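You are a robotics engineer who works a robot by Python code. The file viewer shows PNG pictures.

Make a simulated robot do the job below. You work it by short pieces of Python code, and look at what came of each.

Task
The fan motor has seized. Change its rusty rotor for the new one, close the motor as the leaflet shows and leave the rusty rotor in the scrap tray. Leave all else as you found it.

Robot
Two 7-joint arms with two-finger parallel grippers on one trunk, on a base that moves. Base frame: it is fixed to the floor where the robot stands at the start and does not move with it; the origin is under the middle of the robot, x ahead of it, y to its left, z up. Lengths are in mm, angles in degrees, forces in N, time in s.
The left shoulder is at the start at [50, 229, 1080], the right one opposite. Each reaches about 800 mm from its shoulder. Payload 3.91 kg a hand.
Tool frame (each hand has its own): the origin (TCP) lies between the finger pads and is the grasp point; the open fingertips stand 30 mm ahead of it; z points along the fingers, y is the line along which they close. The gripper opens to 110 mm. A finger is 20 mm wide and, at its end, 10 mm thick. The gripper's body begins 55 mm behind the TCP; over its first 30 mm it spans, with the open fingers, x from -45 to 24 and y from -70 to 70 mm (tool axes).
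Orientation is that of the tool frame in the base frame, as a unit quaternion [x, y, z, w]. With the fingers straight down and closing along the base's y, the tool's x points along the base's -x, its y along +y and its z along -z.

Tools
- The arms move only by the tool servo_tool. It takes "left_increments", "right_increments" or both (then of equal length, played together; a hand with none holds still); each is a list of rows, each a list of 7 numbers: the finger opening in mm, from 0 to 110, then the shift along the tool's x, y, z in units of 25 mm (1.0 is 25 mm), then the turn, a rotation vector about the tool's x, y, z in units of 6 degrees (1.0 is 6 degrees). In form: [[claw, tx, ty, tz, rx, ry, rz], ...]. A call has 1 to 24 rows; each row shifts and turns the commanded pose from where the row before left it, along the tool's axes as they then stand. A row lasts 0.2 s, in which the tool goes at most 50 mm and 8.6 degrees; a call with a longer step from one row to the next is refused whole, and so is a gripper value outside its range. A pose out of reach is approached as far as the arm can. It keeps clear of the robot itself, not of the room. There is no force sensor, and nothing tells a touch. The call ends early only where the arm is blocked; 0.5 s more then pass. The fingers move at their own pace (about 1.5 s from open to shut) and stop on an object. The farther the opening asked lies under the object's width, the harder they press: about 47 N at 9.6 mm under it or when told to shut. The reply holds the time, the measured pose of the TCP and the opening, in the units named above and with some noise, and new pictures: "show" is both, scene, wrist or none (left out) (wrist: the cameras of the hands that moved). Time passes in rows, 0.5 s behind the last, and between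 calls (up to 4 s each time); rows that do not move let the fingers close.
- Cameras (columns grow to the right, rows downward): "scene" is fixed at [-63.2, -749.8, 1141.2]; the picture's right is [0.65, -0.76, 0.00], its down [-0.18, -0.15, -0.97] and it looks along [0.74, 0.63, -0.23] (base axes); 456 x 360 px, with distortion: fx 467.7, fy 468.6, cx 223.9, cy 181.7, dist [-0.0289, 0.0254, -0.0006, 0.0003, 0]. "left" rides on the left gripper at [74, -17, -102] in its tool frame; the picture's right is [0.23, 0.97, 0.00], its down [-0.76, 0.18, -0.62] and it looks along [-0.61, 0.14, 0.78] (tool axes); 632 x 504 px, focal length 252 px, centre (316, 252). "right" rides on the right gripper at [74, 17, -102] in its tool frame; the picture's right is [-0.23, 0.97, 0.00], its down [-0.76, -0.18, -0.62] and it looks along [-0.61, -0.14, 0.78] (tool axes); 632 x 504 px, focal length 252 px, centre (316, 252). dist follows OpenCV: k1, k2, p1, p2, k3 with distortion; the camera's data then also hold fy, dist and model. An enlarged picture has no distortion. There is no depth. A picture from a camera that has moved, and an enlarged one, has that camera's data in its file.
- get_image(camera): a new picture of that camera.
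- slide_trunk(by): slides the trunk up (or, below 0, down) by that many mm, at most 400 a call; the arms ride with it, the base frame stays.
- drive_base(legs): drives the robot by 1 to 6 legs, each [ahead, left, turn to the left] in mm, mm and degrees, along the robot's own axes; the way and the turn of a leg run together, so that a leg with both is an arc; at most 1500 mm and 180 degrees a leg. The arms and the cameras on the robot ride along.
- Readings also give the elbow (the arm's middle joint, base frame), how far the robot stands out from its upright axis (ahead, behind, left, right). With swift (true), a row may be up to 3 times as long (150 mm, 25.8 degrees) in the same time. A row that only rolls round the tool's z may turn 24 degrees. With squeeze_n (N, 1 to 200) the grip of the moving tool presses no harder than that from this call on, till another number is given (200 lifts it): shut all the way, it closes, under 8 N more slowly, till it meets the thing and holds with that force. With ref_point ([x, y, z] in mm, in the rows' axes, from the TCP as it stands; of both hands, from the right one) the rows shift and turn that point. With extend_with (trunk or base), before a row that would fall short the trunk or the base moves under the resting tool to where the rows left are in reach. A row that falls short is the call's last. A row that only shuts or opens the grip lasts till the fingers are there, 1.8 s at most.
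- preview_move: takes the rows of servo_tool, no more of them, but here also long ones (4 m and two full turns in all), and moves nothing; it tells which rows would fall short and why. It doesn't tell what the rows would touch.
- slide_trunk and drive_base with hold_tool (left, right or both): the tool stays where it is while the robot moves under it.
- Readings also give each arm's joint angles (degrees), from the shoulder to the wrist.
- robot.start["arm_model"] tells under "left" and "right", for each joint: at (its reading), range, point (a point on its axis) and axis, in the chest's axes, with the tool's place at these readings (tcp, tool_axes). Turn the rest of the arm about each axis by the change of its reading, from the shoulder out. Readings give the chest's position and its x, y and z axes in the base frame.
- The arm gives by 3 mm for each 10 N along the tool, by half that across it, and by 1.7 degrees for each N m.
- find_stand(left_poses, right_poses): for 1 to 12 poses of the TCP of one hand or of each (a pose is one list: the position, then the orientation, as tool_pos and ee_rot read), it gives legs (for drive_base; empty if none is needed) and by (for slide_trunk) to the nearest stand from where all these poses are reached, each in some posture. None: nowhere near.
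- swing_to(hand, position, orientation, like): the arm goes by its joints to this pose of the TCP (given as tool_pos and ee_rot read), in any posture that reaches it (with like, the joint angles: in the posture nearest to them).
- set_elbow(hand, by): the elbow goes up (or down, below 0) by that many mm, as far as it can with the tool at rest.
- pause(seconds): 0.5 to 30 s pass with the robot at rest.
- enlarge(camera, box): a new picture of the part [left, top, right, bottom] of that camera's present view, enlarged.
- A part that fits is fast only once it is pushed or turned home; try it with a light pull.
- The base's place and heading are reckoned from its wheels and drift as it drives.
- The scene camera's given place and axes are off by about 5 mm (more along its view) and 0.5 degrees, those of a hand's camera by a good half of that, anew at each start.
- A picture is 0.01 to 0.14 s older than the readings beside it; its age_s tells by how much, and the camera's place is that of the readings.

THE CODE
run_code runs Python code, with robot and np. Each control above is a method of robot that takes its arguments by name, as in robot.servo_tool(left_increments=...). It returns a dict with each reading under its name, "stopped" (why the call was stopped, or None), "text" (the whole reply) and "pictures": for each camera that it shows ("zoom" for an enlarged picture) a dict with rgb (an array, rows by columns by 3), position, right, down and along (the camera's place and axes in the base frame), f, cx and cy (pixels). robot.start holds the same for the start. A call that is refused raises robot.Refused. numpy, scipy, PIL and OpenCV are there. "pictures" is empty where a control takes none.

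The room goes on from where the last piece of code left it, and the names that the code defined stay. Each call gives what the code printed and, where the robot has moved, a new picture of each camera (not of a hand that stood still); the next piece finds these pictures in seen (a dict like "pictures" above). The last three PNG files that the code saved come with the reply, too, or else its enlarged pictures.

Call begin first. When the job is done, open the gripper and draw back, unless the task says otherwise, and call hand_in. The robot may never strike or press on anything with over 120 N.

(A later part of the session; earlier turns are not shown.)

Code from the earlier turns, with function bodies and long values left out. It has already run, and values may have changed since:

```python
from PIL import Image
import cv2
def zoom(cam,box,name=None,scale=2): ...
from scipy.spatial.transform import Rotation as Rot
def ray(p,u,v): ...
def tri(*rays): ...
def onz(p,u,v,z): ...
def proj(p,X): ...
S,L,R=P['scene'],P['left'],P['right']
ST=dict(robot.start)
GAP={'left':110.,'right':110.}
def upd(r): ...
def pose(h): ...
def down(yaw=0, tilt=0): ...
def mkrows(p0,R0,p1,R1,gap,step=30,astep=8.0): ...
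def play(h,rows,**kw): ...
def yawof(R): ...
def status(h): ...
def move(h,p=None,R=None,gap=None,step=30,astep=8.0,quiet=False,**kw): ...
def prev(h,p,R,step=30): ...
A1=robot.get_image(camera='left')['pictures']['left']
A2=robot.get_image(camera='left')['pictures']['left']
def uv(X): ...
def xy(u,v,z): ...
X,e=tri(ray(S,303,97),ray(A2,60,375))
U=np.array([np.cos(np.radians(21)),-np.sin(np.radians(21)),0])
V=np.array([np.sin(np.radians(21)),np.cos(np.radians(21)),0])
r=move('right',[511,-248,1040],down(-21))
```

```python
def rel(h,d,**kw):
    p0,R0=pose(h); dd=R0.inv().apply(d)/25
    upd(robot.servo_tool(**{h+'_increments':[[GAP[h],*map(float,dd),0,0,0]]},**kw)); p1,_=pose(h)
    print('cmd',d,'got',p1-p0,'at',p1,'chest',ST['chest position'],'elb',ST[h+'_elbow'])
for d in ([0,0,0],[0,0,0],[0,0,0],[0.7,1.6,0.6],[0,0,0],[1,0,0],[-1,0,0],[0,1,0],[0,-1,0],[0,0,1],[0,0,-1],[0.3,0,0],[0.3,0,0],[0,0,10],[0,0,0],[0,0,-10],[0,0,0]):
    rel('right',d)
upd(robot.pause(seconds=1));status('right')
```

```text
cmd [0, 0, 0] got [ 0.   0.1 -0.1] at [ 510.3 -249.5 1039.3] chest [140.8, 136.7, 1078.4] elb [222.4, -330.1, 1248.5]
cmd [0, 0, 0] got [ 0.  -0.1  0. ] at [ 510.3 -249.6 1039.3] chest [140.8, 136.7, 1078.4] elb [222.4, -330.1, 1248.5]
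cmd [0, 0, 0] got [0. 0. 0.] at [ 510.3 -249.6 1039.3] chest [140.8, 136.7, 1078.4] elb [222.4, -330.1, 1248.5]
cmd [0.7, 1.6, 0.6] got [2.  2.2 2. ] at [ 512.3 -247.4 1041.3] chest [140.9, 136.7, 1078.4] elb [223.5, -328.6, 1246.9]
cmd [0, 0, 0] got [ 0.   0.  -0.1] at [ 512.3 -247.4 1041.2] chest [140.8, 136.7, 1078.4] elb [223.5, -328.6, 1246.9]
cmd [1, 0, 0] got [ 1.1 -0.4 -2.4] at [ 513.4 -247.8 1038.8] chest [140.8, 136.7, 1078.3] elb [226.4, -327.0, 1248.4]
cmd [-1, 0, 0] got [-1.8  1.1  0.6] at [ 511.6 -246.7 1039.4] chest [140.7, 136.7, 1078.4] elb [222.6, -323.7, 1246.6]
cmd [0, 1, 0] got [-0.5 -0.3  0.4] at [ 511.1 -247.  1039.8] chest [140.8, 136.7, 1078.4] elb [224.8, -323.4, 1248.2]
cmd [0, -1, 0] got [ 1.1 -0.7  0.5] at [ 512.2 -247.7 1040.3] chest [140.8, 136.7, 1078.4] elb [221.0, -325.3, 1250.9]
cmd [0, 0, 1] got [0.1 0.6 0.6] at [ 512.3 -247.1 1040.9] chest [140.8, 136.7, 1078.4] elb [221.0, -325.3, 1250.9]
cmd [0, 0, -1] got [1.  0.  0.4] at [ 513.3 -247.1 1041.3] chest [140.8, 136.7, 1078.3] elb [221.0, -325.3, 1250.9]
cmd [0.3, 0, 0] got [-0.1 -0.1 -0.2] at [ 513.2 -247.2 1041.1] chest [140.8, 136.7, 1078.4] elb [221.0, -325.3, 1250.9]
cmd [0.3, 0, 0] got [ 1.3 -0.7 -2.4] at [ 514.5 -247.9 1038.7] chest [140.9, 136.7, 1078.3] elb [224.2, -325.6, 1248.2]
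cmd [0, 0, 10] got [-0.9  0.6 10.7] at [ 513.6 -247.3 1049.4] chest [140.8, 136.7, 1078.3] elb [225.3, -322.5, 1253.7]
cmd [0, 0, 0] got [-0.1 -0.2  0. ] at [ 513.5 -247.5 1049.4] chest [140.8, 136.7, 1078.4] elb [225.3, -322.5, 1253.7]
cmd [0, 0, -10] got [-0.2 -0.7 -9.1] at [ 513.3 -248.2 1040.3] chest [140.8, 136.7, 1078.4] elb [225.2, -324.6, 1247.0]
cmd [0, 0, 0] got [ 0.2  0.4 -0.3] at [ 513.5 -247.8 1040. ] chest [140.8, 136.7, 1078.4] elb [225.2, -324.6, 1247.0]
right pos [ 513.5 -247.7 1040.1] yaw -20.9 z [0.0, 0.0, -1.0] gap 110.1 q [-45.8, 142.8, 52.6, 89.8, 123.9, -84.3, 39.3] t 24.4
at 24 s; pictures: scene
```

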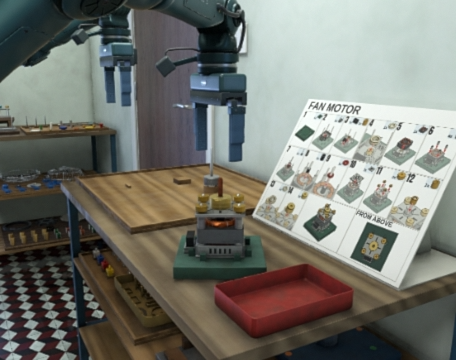

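```python
def Z(cam,box): return robot.enlarge(camera=cam,box=box)['pictures']['zoom']
def gray(p): return cv2.cvtColor(p['rgb'],cv2.COLOR_RGB2GRAY).astype(np.float32)
box=[250,95,400,230]
p0=Z('right',box); g0=gray(p0); print(p0['f'])
def shift(g0,g1):
    W=np.eye(2,3,dtype=np.float32)
    s,_=cv2.phaseCorrelate(g0,g1); W[:,2]=s
    c,W=cv2.findTransformECC(g0,g1,W,cv2.MOTION_AFFINE,(3,100,1e-6),None,5)
    ctr=np.array([316,252,1]); return W@ctr-ctr[:2], np.sqrt(np.linalg.det(W[:,:2])), np.degrees(np.arctan2(W[1,0]-W[0,1],W[0,0]+W[1,1]))
mmpp=200/p0['f']
for d in ([0,0,0],[3,0,0],[-3,0,0],[0,3,0],[0,-3,0],[0,0,3],[0,0,-3],[-3,0,0],[3,0,0],[0.3,0,0],[0.3,0,0],[-0.6,0,0],[0,0,20],[0,0,-20],[20,0,0],[-20,0,0]):
    rel('right',d)
    p=Z('right',box); s,sc,a=shift(g0,gray(p)); print('    img mm',s*mmpp,'dz %.2f'%((1/sc-1)*200),'rot %.2f'%a,'campos',p['position'])
Image.fromarray(p['rgb']).save('a.png')
```

```text
938.8
cmd [0, 0, 0] got [0. 0. 0.] at [ 513.5 -247.7 1040.1] chest [140.8, 136.7, 1078.4] elb [225.2, -324.6, 1247.0]
    img mm [0.01 0.01] dz -0.00 rot 0.00 campos [ 451.6 -206.2 1142.2]
cmd [3, 0, 0] got [ 3.6 -0.7  0.5] at [ 517.1 -248.4 1040.6] chest [140.9, 136.7, 1078.3] elb [226.2, -324.3, 1249.1]
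    img mm [-1.66 -2.12] dz -1.62 rot -0.05 campos [ 452.1 -204.2 1142.7]
cmd [-3, 0, 0] got [-3.   0.4 -0.2] at [ 514.1 -248.  1040.4] chest [140.7, 136.6, 1078.4] elb [225.3, -327.5, 1247.8]
    img mm [-0.24 -0.54] dz -0.35 rot -0.03 campos [ 450.2 -206.  1142.6]
cmd [0, 3, 0] got [-0.5  3.5  0.1] at [ 513.6 -244.5 1040.5] chest [140.8, 136.8, 1078.4] elb [227.8, -326.2, 1249.4]
    img mm [-2.86  1.51] dz 1.05 rot -0.13 campos [ 449.9 -200.9 1142.3]
cmd [0, -3, 0] got [ 0.1 -2.8 -0.2] at [ 513.7 -247.3 1040.3] chest [140.8, 136.6, 1078.4] elb [223.8, -325.4, 1252.8]
    img mm [-0.16  0.02] dz 0.17 rot 0.03 campos [ 451.8 -204.8 1142.5]
cmd [0, 0, 3] got [-0.7  0.3  3.7] at [ 513. -247. 1044.] chest [140.8, 136.7, 1078.4] elb [223.0, -326.3, 1248.9]
    img mm [-0.03 -0.73] dz 2.20 rot 0.01 campos [ 450.9 -204.6 1145. ]
cmd [0, 0, -3] got [ 0.7 -0.5 -3. ] at [ 513.7 -247.5 1041. ] chest [140.9, 136.6, 1078.3] elb [221.0, -325.8, 1247.2]
    img mm [-0.19 -0.11] dz -0.03 rot -0.01 campos [ 450.6 -204.8 1141.4]
cmd [-3, 0, 0] got [-4.1  0.  -0.7] at [ 509.6 -247.5 1040.3] chest [140.7, 136.7, 1078.4] elb [221.4, -326.0, 1250.6]
    img mm [1.82 2.92] dz 2.33 rot 0.07 campos [ 446.7 -205.5 1142.6]
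cmd [3, 0, 0] got [ 2.2 -0.3  0.4] at [ 511.8 -247.8 1040.7] chest [140.9, 136.7, 1078.3] elb [222.7, -324.0, 1251.5]
    img mm [0.29 0.05] dz 0.12 rot 0.01 campos [ 450.6 -205.7 1142.1]
cmd [0.3, 0, 0] got [ 2.3  1.4 -0.3] at [ 514.1 -246.4 1040.4] chest [140.8, 136.7, 1078.4] elb [226.4, -324.9, 1246.6]
    img mm [-0.54 -0.13] dz -0.02 rot -0.00 campos [ 450.9 -203.9 1142.8]
cmd [0.3, 0, 0] got [ 0.1  0.  -0.1] at [ 514.2 -246.4 1040.3] chest [140.8, 136.7, 1078.4] elb [226.4, -324.9, 1246.6]
    img mm [-0.6  -0.17] dz -0.07 rot -0.02 campos [ 450.9 -203.9 1142.8]
cmd [-0.6, 0, 0] got [0. 0. 0.] at [ 514.2 -246.4 1040.3] chest [140.8, 136.7, 1078.4] elb [226.4, -324.9, 1246.6]
    img mm [-0.6  -0.15] dz -0.07 rot -0.01 campos [ 450.9 -203.9 1142.7]
cmd [0, 0, 20] got [-0.6 -0.9 20.3] at [ 513.6 -247.3 1060.6] chest [140.8, 136.7, 1078.3] elb [220.0, -321.2, 1253.6]
    img mm [-0.67 -5.56] dz 13.52 rot -0.02 campos [ 449.3 -204.2 1161.9]
cmd [0, 0, -20] got [ -0.5   0.1 -20.5] at [ 513.1 -247.2 1040.1] chest [141.0, 136.3, 1078.5] elb [226.6, -327.9, 1248.0]
    img mm [-0.94 -0.33] dz -0.32 rot -0.02 campos [ 450.9 -204.2 1142. ]
cmd [20, 0, 0] got [21.7  1.3 -0.3] at [ 534.8 -245.9 1039.8] chest [140.7, 136.7, 1078.5] elb [244.7, -317.2, 1248.9]
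    img mm [-12.11 -16.67] dz -14.93 rot -1.05 campos [ 471.2 -204.8 1140.8]
cmd [-20, 0, 0] got [-20.4  -0.5  -0.6] at [ 514.4 -246.4 1039.2] chest [140.9, 136.7, 1078.5] elb [223.8, -328.1, 1250.9]
    img mm [-1.04 -0.33] dz -0.92 rot -0.10 campos [ 451.3 -204.9 1141.5]
at 32 s; pictures: scene, a.png
```

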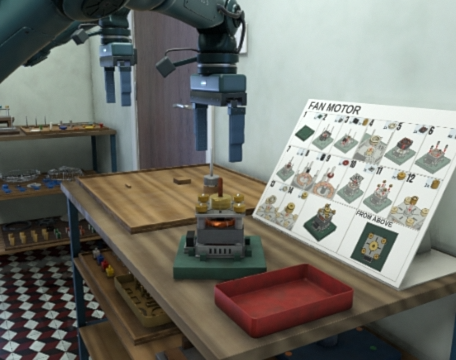

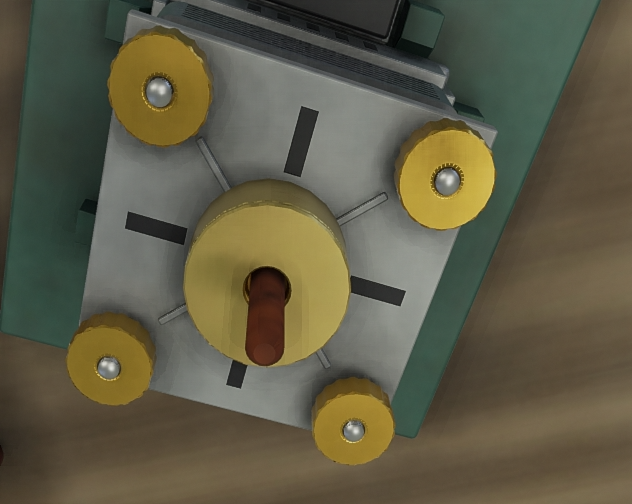

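```python
def snap(cam,X,half=60,keep=None):
    """zoom on world point X; half = half width in mm"""
    p=robot.get_image(camera=cam)['pictures'][cam]
    c=proj(p,X); d=(np.array(X)-p['position'])@p['along']
    H,W=p['rgb'].shape[:2]
    hw=max(half*p['f']/d,W/12); hh=hw*H/W
    cx=min(max(c[0],hw),W-hw); cy=min(max(c[1],hh),H-hh)
    z=Z(cam,[int(round(cx-hw)),int(round(cy-hh)),int(round(cx+hw)),int(round(cy+hh))])
    if cam!='scene':
        z['tp'],z['tR']=pose(cam)
    z['cam']=cam
    return z
def turn(h,dyaw,step=20,gap=None,dz=0,**kw):
    # turn about world z by dyaw (tool pointing down)
    if gap is not None: GAP[h]=gap
    n=int(np.ceil(abs(dyaw)/step))
    return play(h,[[GAP[h],0,0,-dz/n/25,0,0,-dyaw/n/6]]*n,**kw)
CAL=[]
M0=np.array([512,-246,935.])
turn('right',-120);status('right')
for i in range(8):
    upd(robot.pause(seconds=0.5))
    CAL.append(snap('right',M0,68))
    if i<7: turn('right',45); status('right')
def sheet(ps,name,cols=2,scale=1):
    ims=[p['rgb'] if isinstance(p,dict) else p for p in ps]
    h=max(i.shape[0] for i in ims); w=max(i.shape[1] for i in ims)
    rows=(len(ims)+cols-1)//cols
    out=np.zeros((h*rows,w*cols,3),np.uint8)
    for k,i in enumerate(ims): out[k//cols*h:k//cols*h+i.shape[0],k%cols*w:k%cols*w+i.shape[1]]=i
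    if scale!=1: out=cv2.resize(out,None,fx=scale,fy=scale,interpolation=cv2.INTER_CUBIC)
    Image.fromarray(out).save(name)
sheet(CAL[:4],'a.png');sheet(CAL[4:],'b.png')
```

```text
right pos [ 513.8 -246.1 1038.9] yaw -141.2 z [0.001, -0.002, -1.0] gap 110.1 q [-44.3, 143.7, 50.2, 90.0, 125.5, -83.0, 158.8] t 34.1
right pos [ 513.5 -247.2 1039.6] yaw -95.8 z [0.004, 0.001, -1.0] gap 110.1 q [-48.6, 141.1, 57.2, 90.2, 120.9, -86.4, 115.8] t 35.5
right pos [ 512.6 -247.1 1040.1] yaw -50.7 z [0.004, 0.003, -1.0] gap 110.1 q [-52.3, 139.4, 63.1, 90.0, 117.7, -89.5, 72.3] t 37.0
right pos [ 514.3 -246.6 1041.5] yaw -5.7 z [0.004, 0.004, -1.0] gap 110.1 q [-56.0, 138.3, 68.3, 89.8, 114.8, -92.1, 28.6] t 38.6
right pos [ 513.4 -247.3 1039.6] yaw 39.3 z [0.005, 0.004, -1.0] gap 110.1 q [-54.2, 138.8, 66.0, 90.0, 116.2, -91.0, -16.9] t 40.0
right pos [ 511.3 -246.5 1041. ] yaw 84.2 z [0.003, -0.0, -1.0] gap 110.1 q [-55.0, 138.5, 67.0, 90.1, 115.5, -91.6, -61.5] t 41.6
right pos [ 511.2 -246.5 1040.7] yaw 129.3 z [0.001, 0.006, -1.0] gap 110.1 q [-56.6, 138.0, 69.3, 90.1, 114.4, -92.6, -106.2] t 43.1
right pos [ 511.5 -246.7 1041.2] yaw 174.3 z [0.0, 0.002, -1.0] gap 110.1 q [-56.4, 138.1, 69.1, 90.0, 114.4, -92.7, -151.2] t 44.6
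at 45 s; pictures: scene, right, a.png, b.png
```

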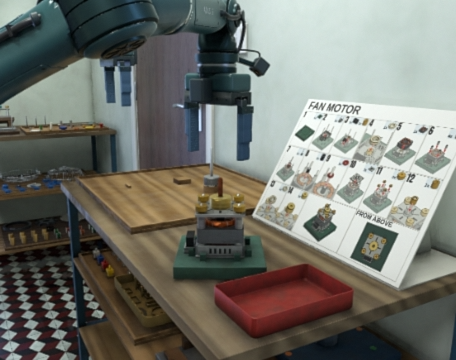

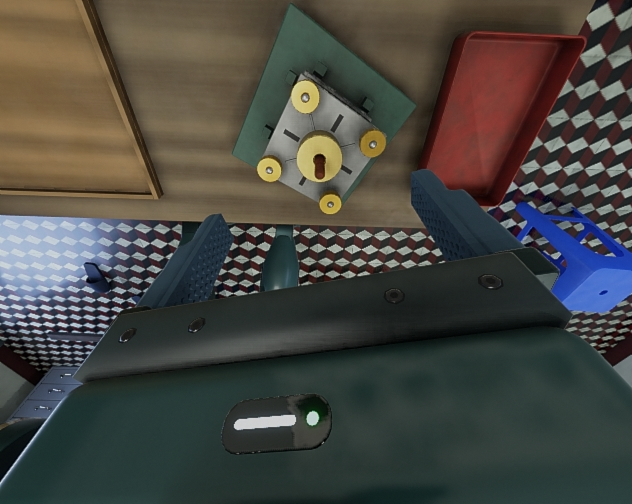

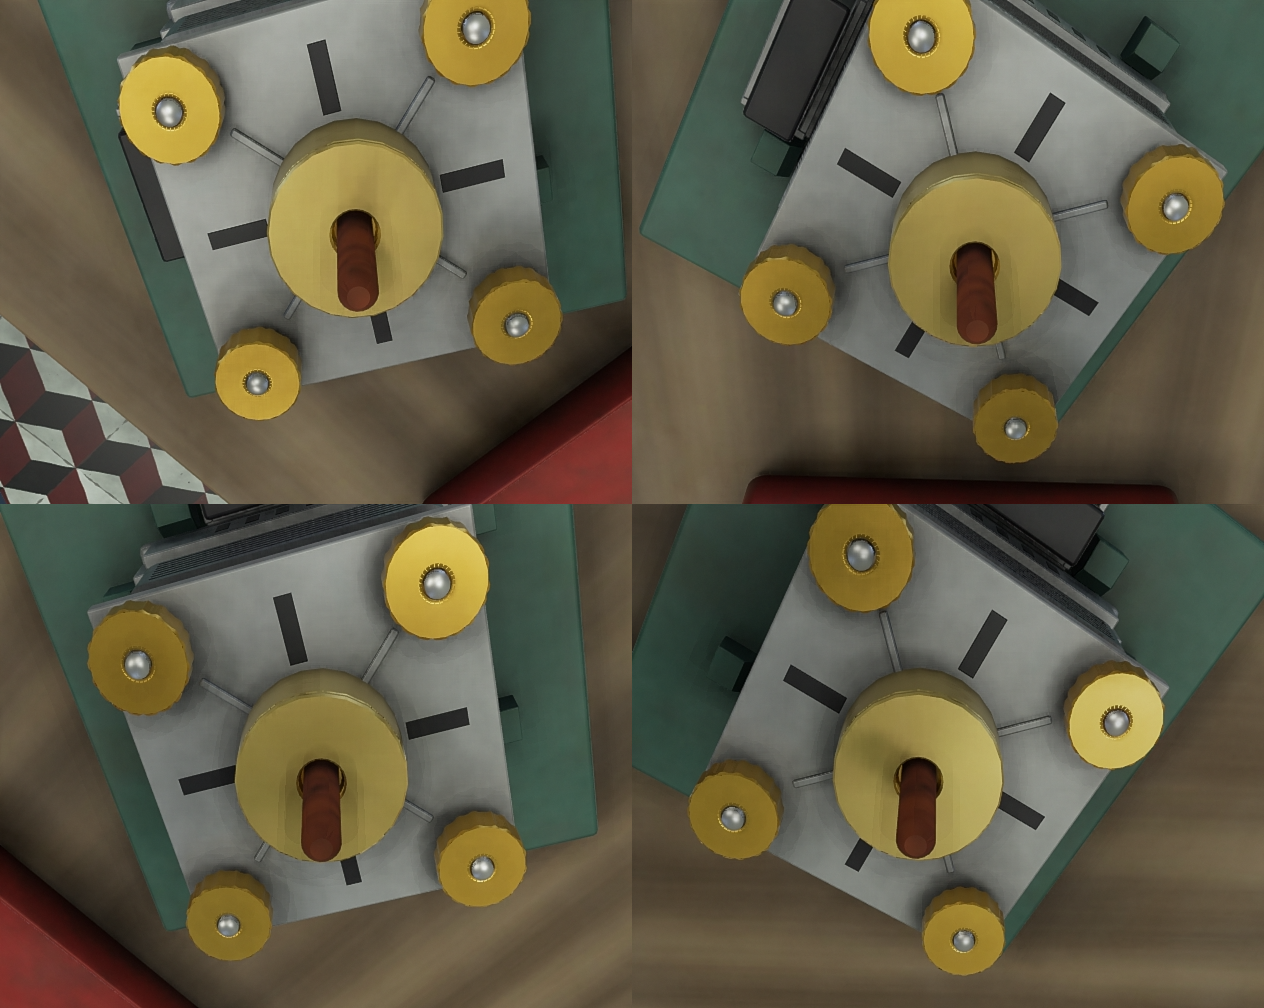

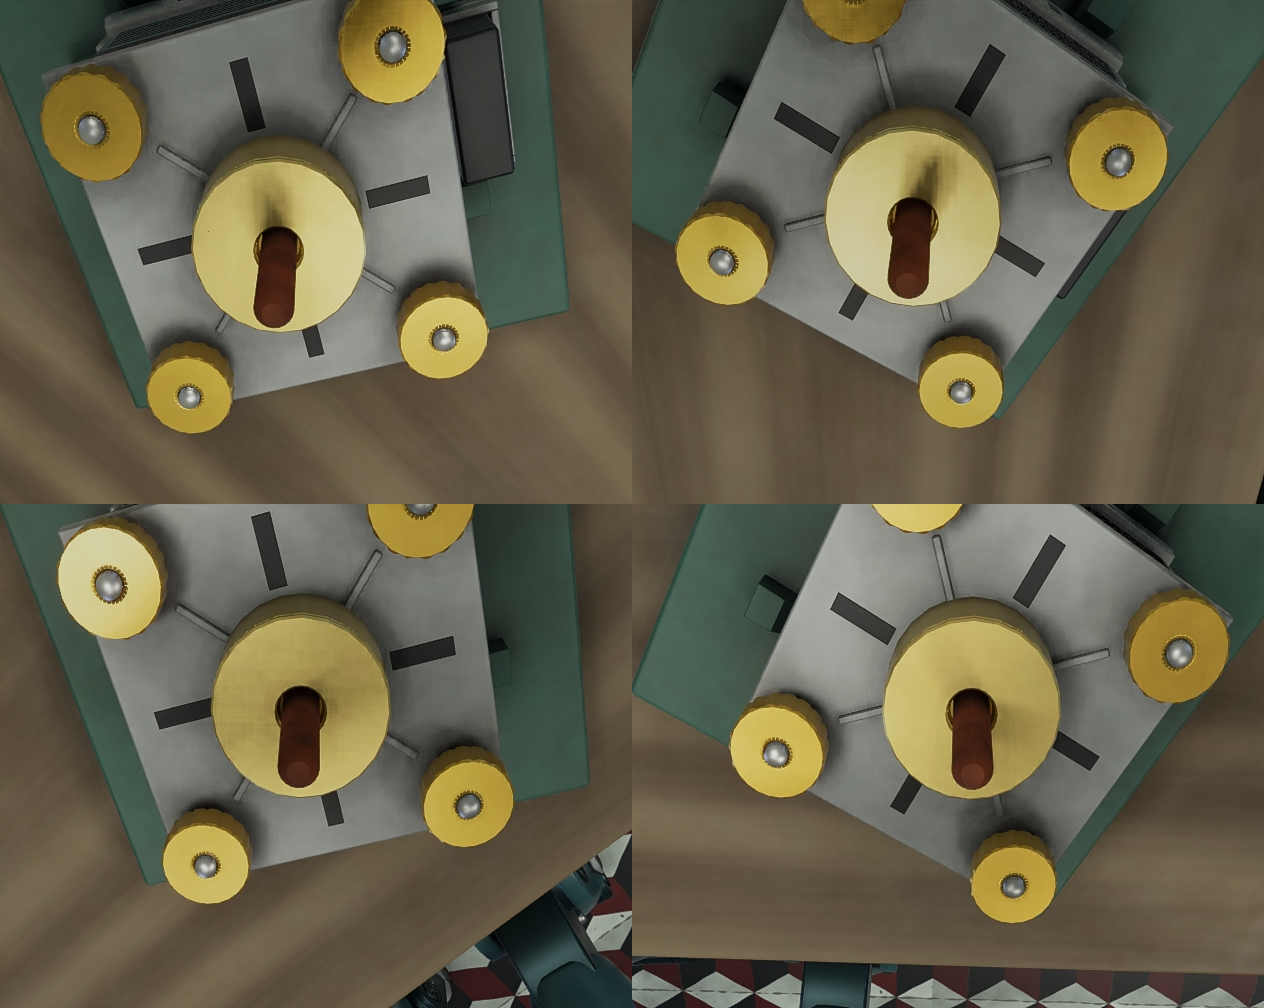

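```python
turn('right',-195);status('right')
views=[([511,-247,1100],down(-21)),([470,-300,1050],down(-21)),([520,-180,1050],down(-21)),([560,-270,1050],down(-21)),
       ([511,-247,1050],down(-21,25)),([530,-255,1050],down(-21,-25)),
       ([511,-247,1060],down(-21)*Rot.from_euler('x',20,degrees=True)),([511,-247,1060],down(-21)*Rot.from_euler('x',-20,degrees=True)),([511,-247,1020],down(-21))]
for p,Rr in views:
    move('right',p,Rr); upd(robot.pause(seconds=0.5))
    CAL.append(snap('right',M0,75))
sheet(CAL[8:],'a.png',cols=3,scale=0.7)
```

```text
right pos [ 513.9 -247.5 1039.6] yaw -20.8 z [0.002, 0.002, -1.0] gap 110.1 q [-45.3, 143.0, 51.9, 90.0, 124.4, -83.8, 38.9] t 47.6
right pos [ 511.2 -245.8 1101.4] yaw -20.9 z [0.0, 0.002, -1.0] gap 110.1 q [-43.7, 144.0, 58.4, 83.5, 125.7, -93.6, 38.1] t 48.7
right pos [ 469.3 -301.2 1047.7] yaw -21.2 z [-0.005, -0.003, -1.0] gap 110.1 q [-42.8, 131.8, 52.6, 93.5, 119.2, -89.7, 35.3] t 50.2
right pos [ 519.2 -179.  1052.3] yaw -21.0 z [0.0, 0.0, -1.0] gap 110.1 q [-49.4, 147.2, 63.0, 92.3, 123.1, -86.9, 50.4] t 52.1
right pos [ 559.1 -269.1 1050. ] yaw -21.0 z [0.002, 0.002, -1.0] gap 110.1 q [-55.1, 146.8, 61.4, 74.0, 119.6, -90.9, 33.7] t 53.9
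right pos [ 527.1 -257.2 1048.2] yaw -20.9 z [-0.252, 0.097, -0.963] gap 110.1 q [-66.4, 146.5, 77.9, 69.2, 117.4, -110.7, 37.2] t 55.3
right pos [ 530.2 -253.6 1053.7] yaw -20.9 z [0.393, -0.154, -0.907] gap 110.1 q [-49.3, 131.5, 65.0, 105.9, 96.5, -74.8, 54.1] t 57.4
right pos [ 511.1 -248.2 1058.9] yaw -21.1 z [-0.124, -0.312, -0.942] gap 110.1 q [-56.2, 146.9, 69.9, 88.2, 105.1, -106.0, 48.6] t 59.1
right pos [ 510.3 -246.7 1058.2] yaw -20.9 z [0.125, 0.317, -0.94] gap 110.1 q [-52.8, 131.2, 65.1, 88.7, 129.5, -83.2, 35.3] t 61.0
right pos [ 512.4 -247.5 1019.9] yaw -21.2 z [0.002, 0.002, -1.0] gap 110.1 q [-51.2, 139.7, 58.1, 92.0, 118.6, -85.0, 42.2] t 62.5
at 63 s; pictures: scene, right, a.png
```

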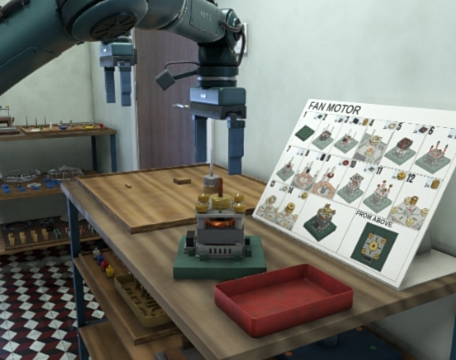

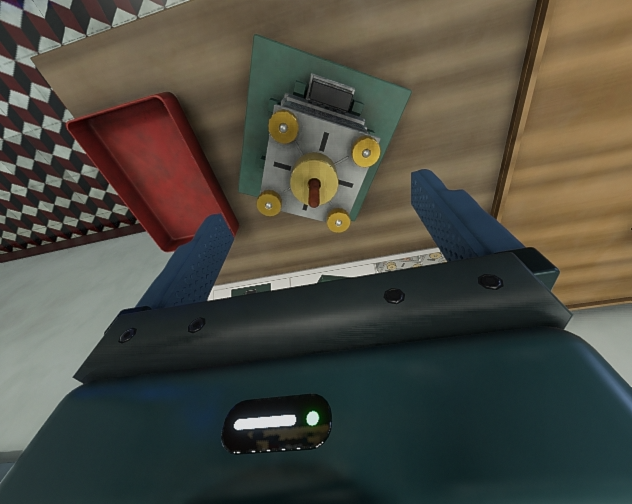

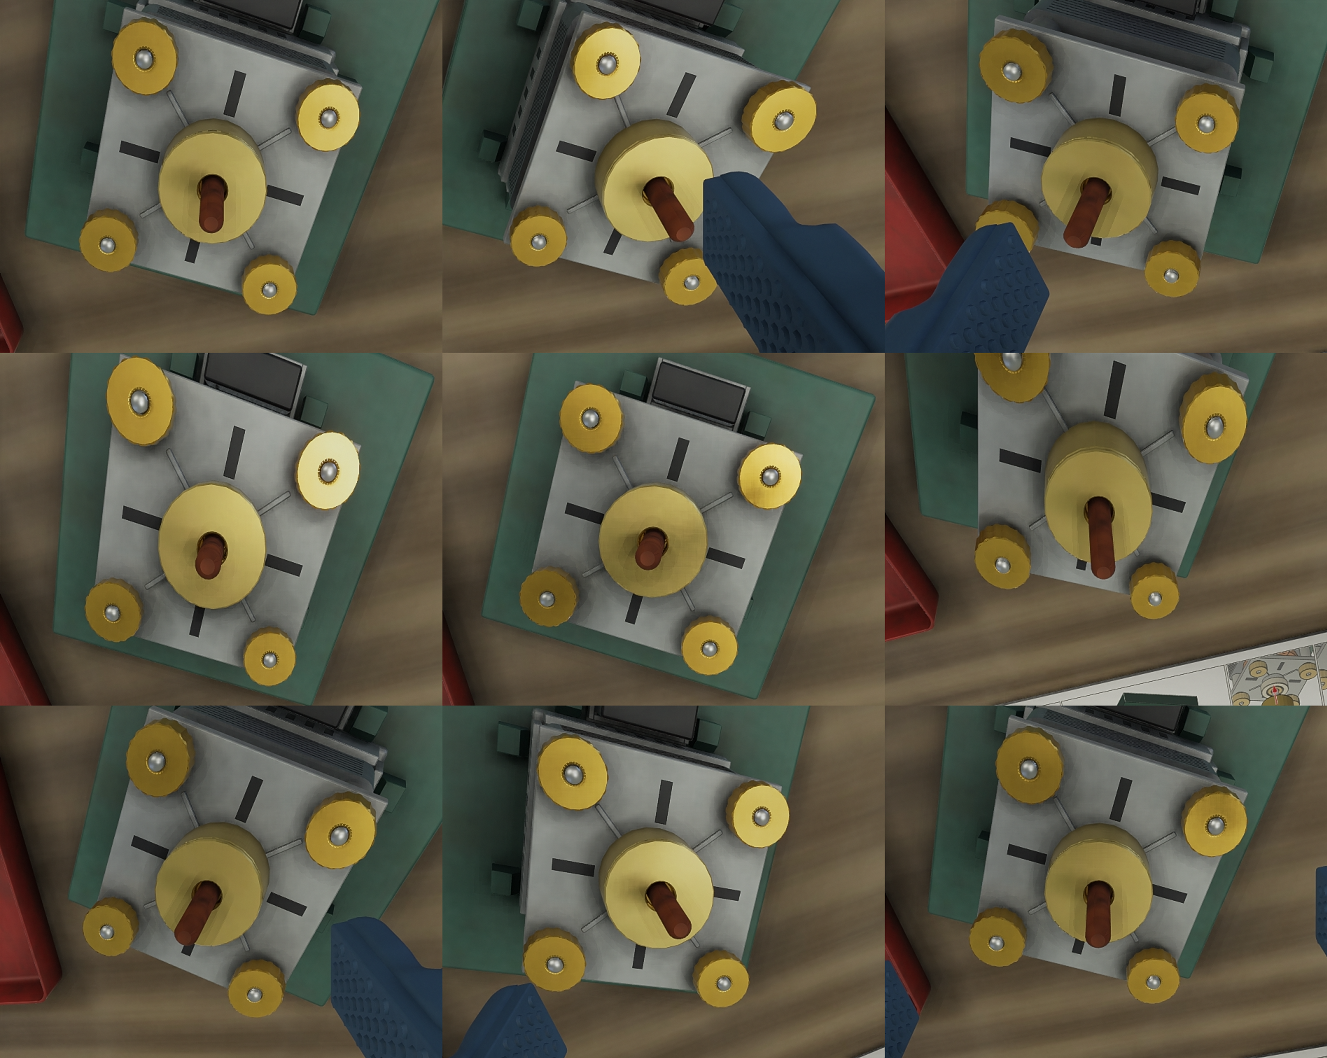

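```python
from scipy import ndimage as ndi
from scipy.optimize import least_squares
def studs(p):
    im=p['rgb'].astype(float)
    yel=((im[...,0]-im[...,2])/(im[...,0]+1)>0.33)&(im[...,1]/(im[...,0]+1)>0.62)&(im[...,0]>70)
    yel=ndi.binary_closing(yel,iterations=1)
    lab,n=ndi.label(~yel); out=[]
    for i,sl in enumerate(ndi.find_objects(lab)):
        m=lab==i+1; a=m.sum()
        if 150<a<1200 and sl[0].start>0 and sl[1].start>0 and sl[0].stop<im.shape[0] and sl[1].stop<im.shape[1]:
            g=m&((im[...,0]-im[...,2])/(im[...,0]+1)<0.25)
            g=ndi.binary_opening(ndi.binary_fill_holes(g),iterations=2)
            if g.sum()>100 and im[g].mean()>90:
                c=ndi.center_of_mass(g); out.append((c[1],c[0]))
    return out
for i in (2,3,10,16):
    print(i,[onz(CAL[i],u,v,938) for u,v in studs(CAL[i])])
for p in CAL[:17:4]:
    print(p['tR'].inv().apply(p['position']-p['tp']),p['tR'].inv().apply(p['along']).round(4).tolist(),p['tR'].inv().apply(p['right']).round(4).tolist(),p['f'],p['cx'],p['cy'])
```

```text
2 [array([ 517.67, -205.18,  938.  ]), array([ 471.14, -243.96,  938.  ]), array([ 556.52, -251.74,  938.  ]), array([ 509.97, -290.57,  938.  ])]
3 [array([ 469.56, -248.76,  938.  ]), array([ 515.65, -210.37,  938.  ]), array([ 507.93, -294.75,  938.  ]), array([ 554.15, -256.43,  938.  ])]
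10 [array([ 469.39, -244.23,  938.  ]), array([ 515.84, -205.64,  938.  ]), array([ 554.65, -252.3 ,  938.  ])]
16 [array([ 469.53, -244.67,  938.  ]), array([ 515.32, -206.51,  938.  ]), array([ 507.7 , -290.46,  938.  ]), array([ 553.64, -252.37,  938.  ])]
[  72.99   18.8  -102.61] [-0.6045, -0.1426, 0.7836] [-0.2294, 0.9733, 0.0002] 974.9 329.6 569.9
[  73.94   18.62 -103.02] [-0.6077, -0.1435, 0.7811] [-0.2278, 0.9738, 0.0015] 969.0 312.1 579.6
[  74.32   18.19 -101.18] [-0.6054, -0.1426, 0.7831] [-0.2284, 0.9736, 0.0007] 1081.1 318.1 697.0
[  74.84   17.23 -102.49] [-0.6062, -0.1408, 0.7827] [-0.228, 0.9737, -0.0013] 940.3 284.2 528.7
[  74.76   16.86 -100.14] [-0.6062, -0.1391, 0.7831] [-0.2254, 0.9743, -0.0014] 806.7 311.2 487.8
at 63 s; pictures: none, as the robot has not moved
```

```python
def camR(p): 
    return Rot.from_matrix(np.stack([p['right'],p['down'],p['along']],1))
NOM={}
NOM['right']=(np.mean([p['tR'].inv().apply(p['position']-p['tp']) for p in CAL],0),Rot.concatenate([p['tR'].inv()*camR(p) for p in CAL]).mean())
print(NOM['right'][0],NOM['right'][1].as_matrix().round(4).tolist())
def toolpose(p):
    t0,R0=NOM[p['cam']]
    R2=camR(p)*R0.inv(); Rm=Rot.concatenate([R2,p['tR']]).mean()
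    t2=p['position']-Rm.apply(t0)
    return (t2+p['tp'])/2,Rm
def mkcam(p,tp,tR,mount):
    q=dict(p); Rc=(tR*mount[1]).as_matrix()
    q['position']=tp+tR.apply(mount[0]); q['right'],q['down'],q['along']=Rc.T
    return q
def mpts(c,yaw,loc):
    return np.array(c)+Rot.from_euler('z',yaw,degrees=True).apply(np.array(loc,float))
def slotpts(p):
    im=p['rgb'].astype(float); g=im.mean(2)
    m=(g<72)&(np.ptp(im,axis=2)<14)
    m=ndi.binary_opening(m,iterations=1)
    lab,n=ndi.label(m); out=[]
    for i,sl in enumerate(ndi.find_objects(lab)):
        mm=lab==i+1
        if not 200<mm.sum()<2000: continue
        ring=ndi.binary_dilation(mm,iterations=4)&~ndi.binary_dilation(mm,iterations=2)
        rr=im[ring]
        if ((np.ptp(rr,axis=1)<22)&(rr.mean(1)>85)).mean()>0.98:
            d=ndi.binary_dilation(mm,iterations=2); bg=np.median(g[ring]); fg=np.median(g[mm])
            w=np.clip((bg-g)/(bg-fg)*1.6-0.3,0,1)*d
            c=ndi.center_of_mass(w); out.append((c[1],c[0]))
    return out
sq=np.array([[1,0,0],[0,1,0],[-1,0,0],[0,-1,0.]])
def model(x):
    c=x[:3]
    return np.vstack([mpts(c,x[3],sq*x[4]),mpts(c+[0,0,x[6]],x[3]+45,sq*x[5])])
x0=np.array([512,-248,938,-5,42.4,26,-15.])
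OBS=[]
for i,p in enumerate(CAL):
    for kind,pts in ((0,studs(p)),(1,slotpts(p))):
        Mo=model(x0)[4*kind:4*kind+4]
        for u,v in pts:
            X=onz(p,u,v,Mo[0,2]); d=np.linalg.norm(Mo-X,axis=1); j=d.argmin()
            if d[j]<10: OBS.append((i,4*kind+j,u,v))
print(len(OBS),sum(o[1]>3 for o in OBS))
TP=[toolpose(p) for p in CAL]
def res(x,full=False):
    Mo=model(x[:7]); mount=(NOM['right'][0]+x[7:10],Rot.from_rotvec(x[10:13],degrees=True)*NOM['right'][1])
    dd=x[13:].reshape(-1,6)
    cams=[mkcam(p,TP[i][0]+dd[i,:3],Rot.from_rotvec(dd[i,3:],degrees=True)*TP[i][1],mount) for i,p in enumerate(CAL)]
    e=np.concatenate([(proj(cams[i],Mo[j])-(u,v))/0.7 for i,j,u,v in OBS])
    if full: return e,mount,cams,dd
    return np.concatenate([e,(dd/[.5,.5,.5,.08,.08,.08]).ravel(),x[7:10]/3,x[10:13]/0.3])
s=least_squares(res,np.concatenate([x0,np.zeros(6+6*len(CAL))]),loss='soft_l1',f_scale=2)
e,mount,cams,dd=res(s.x,True)
cov=np.linalg.inv(s.jac.T@s.jac)
print(s.x[:13]);print(np.sqrt(np.diag(cov))[:13]);print('rms px',e.std()*0.7,'pose dev',dd.std(0))
MOUNT={'right':mount}
```

```text
[  74.57   17.28 -101.59] [[-0.2275, -0.7617, -0.6067], [0.9738, -0.1783, -0.1414], [-0.0005, -0.623, 0.7822]]
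68 13
[ 516.6  -252.1   933.77   -5.06   43.94   27.05  -13.2    -3.57    0.17   -2.38    0.1     0.16   -0.11]
[0.22 0.21 0.98 0.18 0.2  0.13 0.21 0.57 0.53 0.9  0.12 0.11 0.17]
rms px 0.17158607473187593 pose dev [0.31 0.27 0.27 0.01 0.01 0.02]
at 63 s; pictures: none, as the robot has not moved
```

```python
MC=s.x[:2].copy(); MYAW=s.x[3]; ZST=s.x[2]; RST=s.x[4]; ZPL=s.x[2]+s.x[6]
STUD=mpts([*MC,0],MYAW,sq*RST)[:,:2]; print(STUD)
CAMS=cams
def circ(c,r,a=None):
    a=np.linspace(0,2*np.pi,72,endpoint=False) if a is None else a
    return np.array(c,float)+r*np.stack([np.cos(a),np.sin(a),0*a],1)
def edges(p,pts,nrm,w):
    im=cv2.GaussianBlur(p['rgb'].astype(np.float32),(0,0),0.8)
    t=np.arange(-w,w+0.01,0.25)
    xs=(pts[:,0,None]+nrm[:,0,None]*t).astype(np.float32); ys=(pts[:,1,None]+nrm[:,1,None]*t).astype(np.float32)
    v=np.stack([ndi.map_coordinates(im[...,k],[ys,xs],order=1,mode='nearest') for k in range(3)],-1)
    g=np.linalg.norm(np.gradient(v,axis=1),axis=2)*4
    g=ndi.gaussian_filter1d(g,1.5,axis=1)
    k=(g*np.exp(-(t/(1.5*w))**2)).argmax(1)
    H,W=im.shape[:2]
    ok=(pts[:,0]>2)&(pts[:,0]<W-3)&(pts[:,1]>2)&(pts[:,1]<H-3)&(k>0)&(k<len(t)-1)
    return t[k],g[np.arange(len(k)),k]*ok
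def fitcirc(cs,c,r,free='xyzr',ws=(6,3,2),thr=4,arc=None,verbose=True):
    x=np.array([*c,r],float); idx=['xyzr'.index(k) for k in free]
    for w in ws:
        E=[]
        for p in cs:
            a=np.linspace(0,2*np.pi,72,endpoint=False)
            if arc is not None:
                a0=np.arctan2(*(p['position'][:2]-x[:2])[::-1]); a=a0+np.radians(np.linspace(arc[0],arc[1],60))
            q=proj(p,circ(x[:3],x[3],a)); q2=proj(p,circ(x[:3],x[3],a+0.01)); tn=q2-q; tn/=np.linalg.norm(tn,axis=1)[:,None]
            n=np.stack([tn[:,1],-tn[:,0]],1); t,g=edges(p,q,n,w); ok=g>thr
            E.append((p,a[ok],(q+n*t[:,None])[ok],n[ok]))
        def f(y):
            z=x.copy(); z[idx]=y
            return np.concatenate([((proj(p,circ(z[:3],z[3],a))-q)*n).sum(1) for p,a,q,n in E if len(a)])
        sol=least_squares(f,x[idx],loss='cauchy',f_scale=0.6); x[idx]=sol.x
    if verbose: print('circle',x,'n',len(sol.fun),'inl %.2f'%(np.abs(sol.fun)<0.8).mean())
    return x
def draw(p,items,scale=2):
    im=cv2.resize(p['rgb'],None,fx=scale,fy=scale,interpolation=cv2.INTER_CUBIC)
    for it in items:
        it=np.array(it,float)
        pts=circ(it[:3],it[3]) if it.shape==(4,) else np.atleast_2d(it)
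        for q in proj(p,pts):
            if np.all(np.abs(q)<5000): cv2.circle(im,(int(round((q[0]+.5)*scale-.5)),int(round((q[1]+.5)*scale-.5))),1 if len(pts)>1 else 3,(0,255,255) if len(pts)>1 else (255,0,255),-1)
    return im
print('cap top'); cap=fitcirc(CAMS,[*MC,938],18.5,ws=(8,5,3,2),arc=(90,270))
NUT=[fitcirc(CAMS,[*q,933],10.3,ws=(6,3,2),arc=(90,270)) for q in STUD]
print('shaft tip',tri(ray(CAMS[0],357,295),ray(CAMS[2],320,342),ray(CAMS[4],274,312),ray(CAMS[6],298,267)))
sheet([draw(CAMS[13],[cap,*NUT,[*MC,972]],1),draw(CAMS[14],[cap,*NUT,[*MC,972]],1),draw(CAMS[9],[cap,*NUT,[*MC,972]],1),draw(CAMS[16],[cap,*NUT,[*MC,972]],1)],'a.png')
```

```text
[[ 560.37 -255.97]
 [ 520.47 -208.33]
 [ 472.83 -248.22]
 [ 512.73 -295.86]]
cap top
circle [ 516.65 -252.2   939.21   18.29] n 915 inl 0.90
circle [ 560.4  -255.99  933.51   10.03] n 928 inl 0.94
circle [ 520.49 -208.34  933.51    9.98] n 976 inl 0.93
circle [ 472.86 -248.29  933.54    9.97] n 971 inl 0.86
circle [ 512.75 -295.89  933.36   10.11] n 907 inl 0.86
shaft tip (array([ 516.46, -251.8 ,  971.84]), [0.26, 0.22, 0.36, 0.49])
at 63 s; pictures: a.png
```

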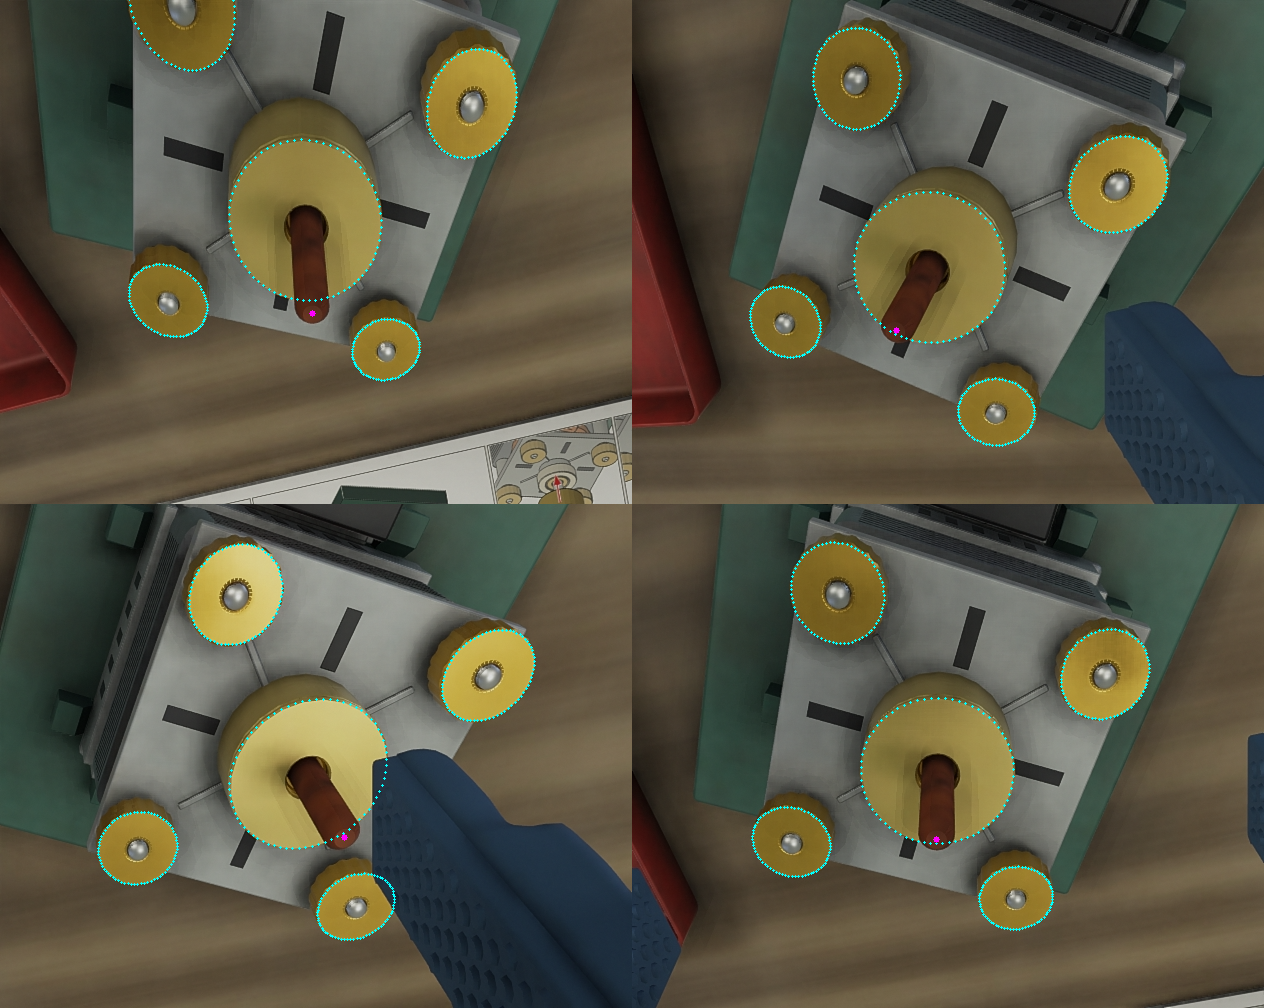

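```python
def cal(p):
    tp,tR=toolpose(p); q=mkcam(p,tp,tR,MOUNT[p['cam']]); q['tp'],q['tR']=tp,tR; return q
def full(cam):
    p=robot.get_image(camera=cam)['pictures'][cam]; p['cam']=cam
    if cam!='scene': p['tp'],p['tR']=pose(cam)
    return p
move('left',xy(450,560,1100),down(-21))
move('right',[516,-252,1050],down(-21))
for q in [xy(540,200,850),xy(640,200,850),xy(540,320,850),xy(640,320,850)]:
    prev('right',q,down(-21))
move('right',xy(540,100,1030),down(-21))
T1=cal(full('right')); T1z=cal(snap('right',xy(480,160,825),50))
move('right',xy(560,240,960),down(-21))
T2=cal(full('right')); T2z=cal(snap('right',xy(480,160,825),50))
sheet([T1,T2,T1z,T2z],'a.png')
```

```text
left pos [ 621.2  360.4 1101.9] yaw -21.1 z [0.0, 0.0, -1.0] gap 110.1 q [134.9, 71.6, -103.0, 103.0, 111.4, -115.4, 34.7] t 65.0
right pos [ 514.4 -252.4 1050.6] yaw -21.0 z [0.003, 0.004, -1.0] gap 110.1 q [-48.9, 141.1, 59.1, 87.8, 121.0, -89.1, 40.1] t 65.7
right hand would fall short: row 5, 6, 7, 8, 9, 10, 11 (row 5: joint 1, 2 at its end (1 is at the shoulder); short by 30.0 mm and 0.0 degrees; another posture of the arm reaches the last pose; with extend_with the robot looks for a place from which the rows are in reach)
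right hand would fall short: row 3, 4, 5, 6, 7, 8, 9, 10, 11 (row 3: joint 1, 2 at its end (1 is at the shoulder); short by 5.0 mm and 0.0 degrees; another posture of the arm reaches the last pose; with extend_with the robot looks for a place from which the rows are in reach)
right hand would fall short: row 4, 5, 6, 7, 8, 9, 10, 11, 12, 13, 14, 15 (row 4: joint 1, 2 at its end (1 is at the shoulder); short by 13.0 mm and 0.0 degrees; another posture of the arm reaches the last pose; with extend_with the robot looks for a place from which the rows are in reach)
right hand would fall short: row 3, 4, 5, 6, 7, 8, 9, 10, 11, 12, 13, 14, 15 (row 3: joint 1, 2 at its end (1 is at the shoulder); short by 7.0 mm and 0.0 degrees; no clear posture reaches the last pose from here; it does with the base 100.0 mm ahead and 0.0 to the left; it does with the tool turned by [12.0, -27.0, 0.0] degrees about the base axes; with extend_with the robot looks for a place from which the rows are in reach)
right pos [ 529.3 -160.8 1037.6] yaw -20.8 z [-0.002, -0.002, -1.0] gap 110.1 q [-66.2, 146.8, 83.8, 91.8, 110.1, -96.6, 58.4] t 67.0
right pos [ 529.9 -157.5 1036.2] yaw -20.8 z [-0.002, -0.002, -1.0] gap 110.1 q [-66.1, 146.9, 83.7, 91.9, 110.2, -96.4, 58.5] t 67.4
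at 67 s; pictures: scene, right, left, a.png
```

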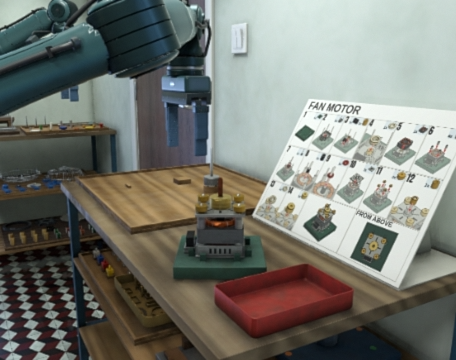

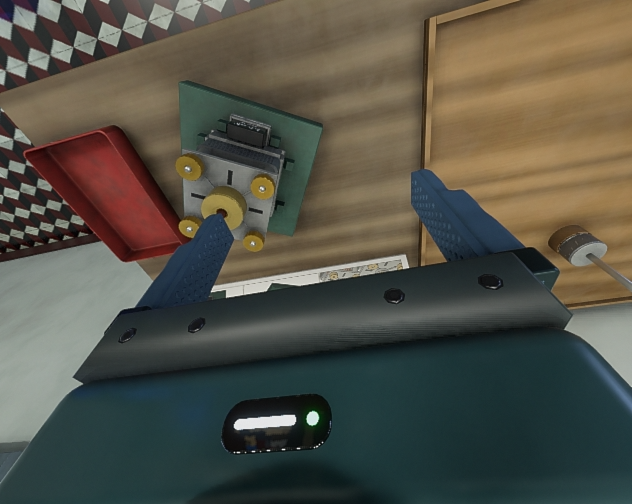

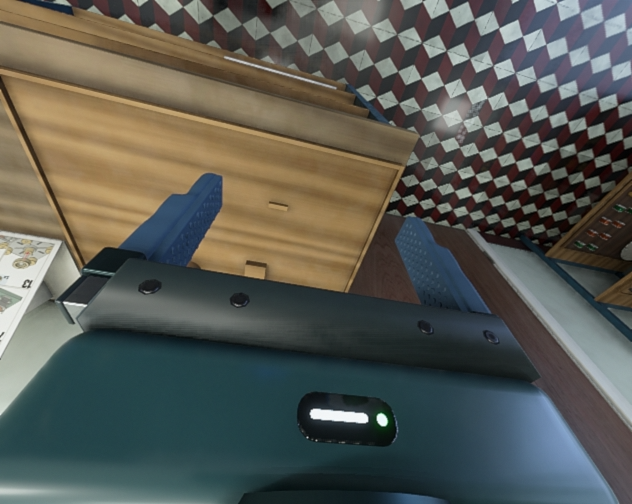

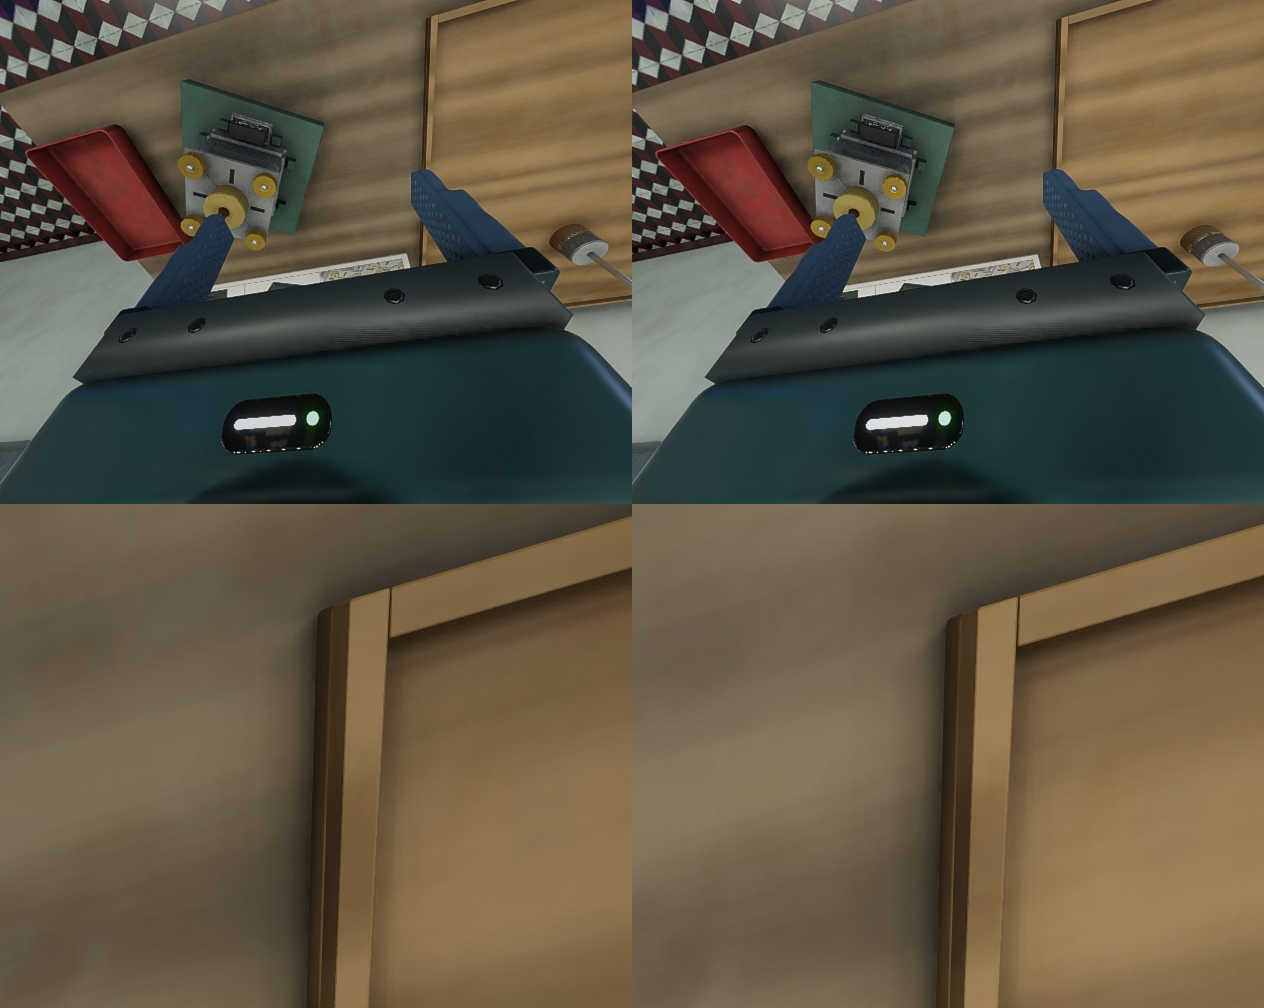

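```python
AM=robot.start['arm_model']
def fk(h,q,allp=False):
    m=AM[h]; Rr=Rot.identity(); t=np.zeros(3); pts=[]
    for i in range(7):
        a=np.array(m['axis'][i]); a=a/np.linalg.norm(a); c=np.array(m['point'][i])
        pts.append(Rr.apply(c)+t)
        Ri=Rot.from_rotvec(a*(q[i]-m['at'][i]),degrees=True)
        t=t+Rr.apply(c-Ri.apply(c)); Rr=Rr*Ri
    p=Rr.apply(m['tcp'])+t; Rt=Rr*Rot.from_matrix(np.array(m['tool_axes']).T)
    return (p,Rt,pts) if allp else (p,Rt)
def chest(dz=0):
    A=np.array(ST['chest axes']); return np.array(ST['chest position'])+[0,0,dz],Rot.from_matrix(A.T)
def fkw(h,q,dz=0):
    c,Rc=chest(dz); p,Rt,pts=fk(h,q,True); return c+Rc.apply(p),Rc*Rt,[c+Rc.apply(x) for x in pts]
p,Rt,pts=fkw('right',ST['right_joint angles']); print(p,ST['right_tool_pos'],yawof(Rt),pts[3],ST['right_elbow'])
def ik(h,p,Rt,q0,dz=0,w=0.02):
    rg=np.array(AM[h]['range']); mid=rg.mean(1); half=(rg[:,1]-rg[:,0])/2
    def f(q):
        a,b,_=fkw(h,q,dz); return np.concatenate([a-p,(b*Rt.inv()).as_rotvec(degrees=True)*3,((q-mid)/half)[:6]**4*w*50])
    s=least_squares(f,np.clip(q0,rg[:,0]+1,rg[:,1]-1),bounds=(rg[:,0],rg[:,1]))
    return s.x,np.linalg.norm(s.fun[:6]),fkw(h,s.x,dz)[2][3]
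for dz in (0,80,150):
  print('dz',dz)
  for P_ in [np.array([516,-252,950]),np.array([516,-252,1080]),xy(565,-244,900),xy(540,200,850),xy(640,200,850),xy(540,320,850),xy(540,250,1050)]:
    q,e,el=ik('right',P_,down(-21),[110,35,-95,92,110,-96,58],dz); print(uv(P_).round(),q.round(),round(e,1),uv(el).round())
```

```text
[ 529.89 -157.85 1036.27] [529.9, -157.5, 1036.2] -20.730121042690882 [ 283.79 -324.85 1186.98] [282.5, -326.2, 1186.9]
dz 0
[572. -50. 950.] [ 107.   46. -103.   95.  102.  -88.   47.] 0.0 [ 354. -257. 1144.]
[ 572.  -50. 1080.] [ 126.   40. -109.   84.  116.  -98.   42.] 0.0 [ 339. -234. 1221.]
[ 565. -244.  900.] [ 97.  66. -98.  86.  93. -89.  19.] 0.0 [ 275. -325. 1095.]
[540. 200. 850.] [  92.    9. -100.   84.   93.  -81.   75.] 0.0 [ 442.  -81. 1086.]
[640. 200. 850.] [ 88.  -1. -95.  52.  92. -85.  53.] 0.0 [ 443.  -25. 1068.]
[540. 320. 850.] [ 88. -13. -95.  59.  90. -85.  72.] 0.0 [ 430.   41. 1065.]
[ 540.  250. 1050.] [117.  -2. -98.  67. 118. -93.  68.] 0.0 [ 411.  -20. 1215.]
dz 80
[572. -50. 950.] [ 94.  47. -99.  96.  92. -84.  49.] 0.0 [ 360. -261. 1173.]
[ 572.  -50. 1080.] [ 115.   44. -106.   92.  108.  -92.   46.] 0.0 [ 349. -251. 1255.]
[ 565. -244.  900.] [ 81.  65. -90.  84.  87. -81.  19.] 0.0 [ 278. -322. 1136.]
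[540. 200. 850.] [ 79.   9. -98.  80.  81. -79.  73.] 0.0 [ 437.  -76. 1100.]
[640. 200. 850.] [ 77.  -3. -92.  46.  82. -81.  50.] 0.0 [ 434.  -13. 1092.]
[540. 320. 850.] [ 75. -15. -93.  54.  78. -82.  70.] 0.0 [ 418.   49. 1084.]
[ 540.  250. 1050.] [107.   0. -98.  74. 109. -87.  72.] 0.0 [ 430.  -30. 1248.]
dz 150
[572. -50. 950.] [ 82.  46. -95.  93.  84. -80.  48.] 0.0 [ 361. -257. 1196.]
[ 572.  -50. 1080.] [ 104.   46. -102.   95.  100.  -87.   48.] 0.0 [ 356. -259. 1282.]
[ 565. -244.  900.] [ 68.  62. -83.  80.  82. -75.  18.] 0.0 [ 284. -314. 1170.]
[540. 200. 850.] [ 68.   7. -95.  73.  71. -77.  69.] 0.0 [ 420.  -66. 1112.]
[640. 200. 850.] [ 69.  -8. -87.  34.  73. -76.  43.] 0.0 [ 416.   15. 1119.]
[540. 320. 850.] [ 65. -18. -90.  44.  68. -78.  64.] 0.0 [ 395.   65. 1108.]
[ 540.  250. 1050.] [ 98.   1. -98.  76. 100. -84.  74.] 0.0 [ 441.  -32. 1269.]
at 67 s; pictures: none, as the robot has not moved
```

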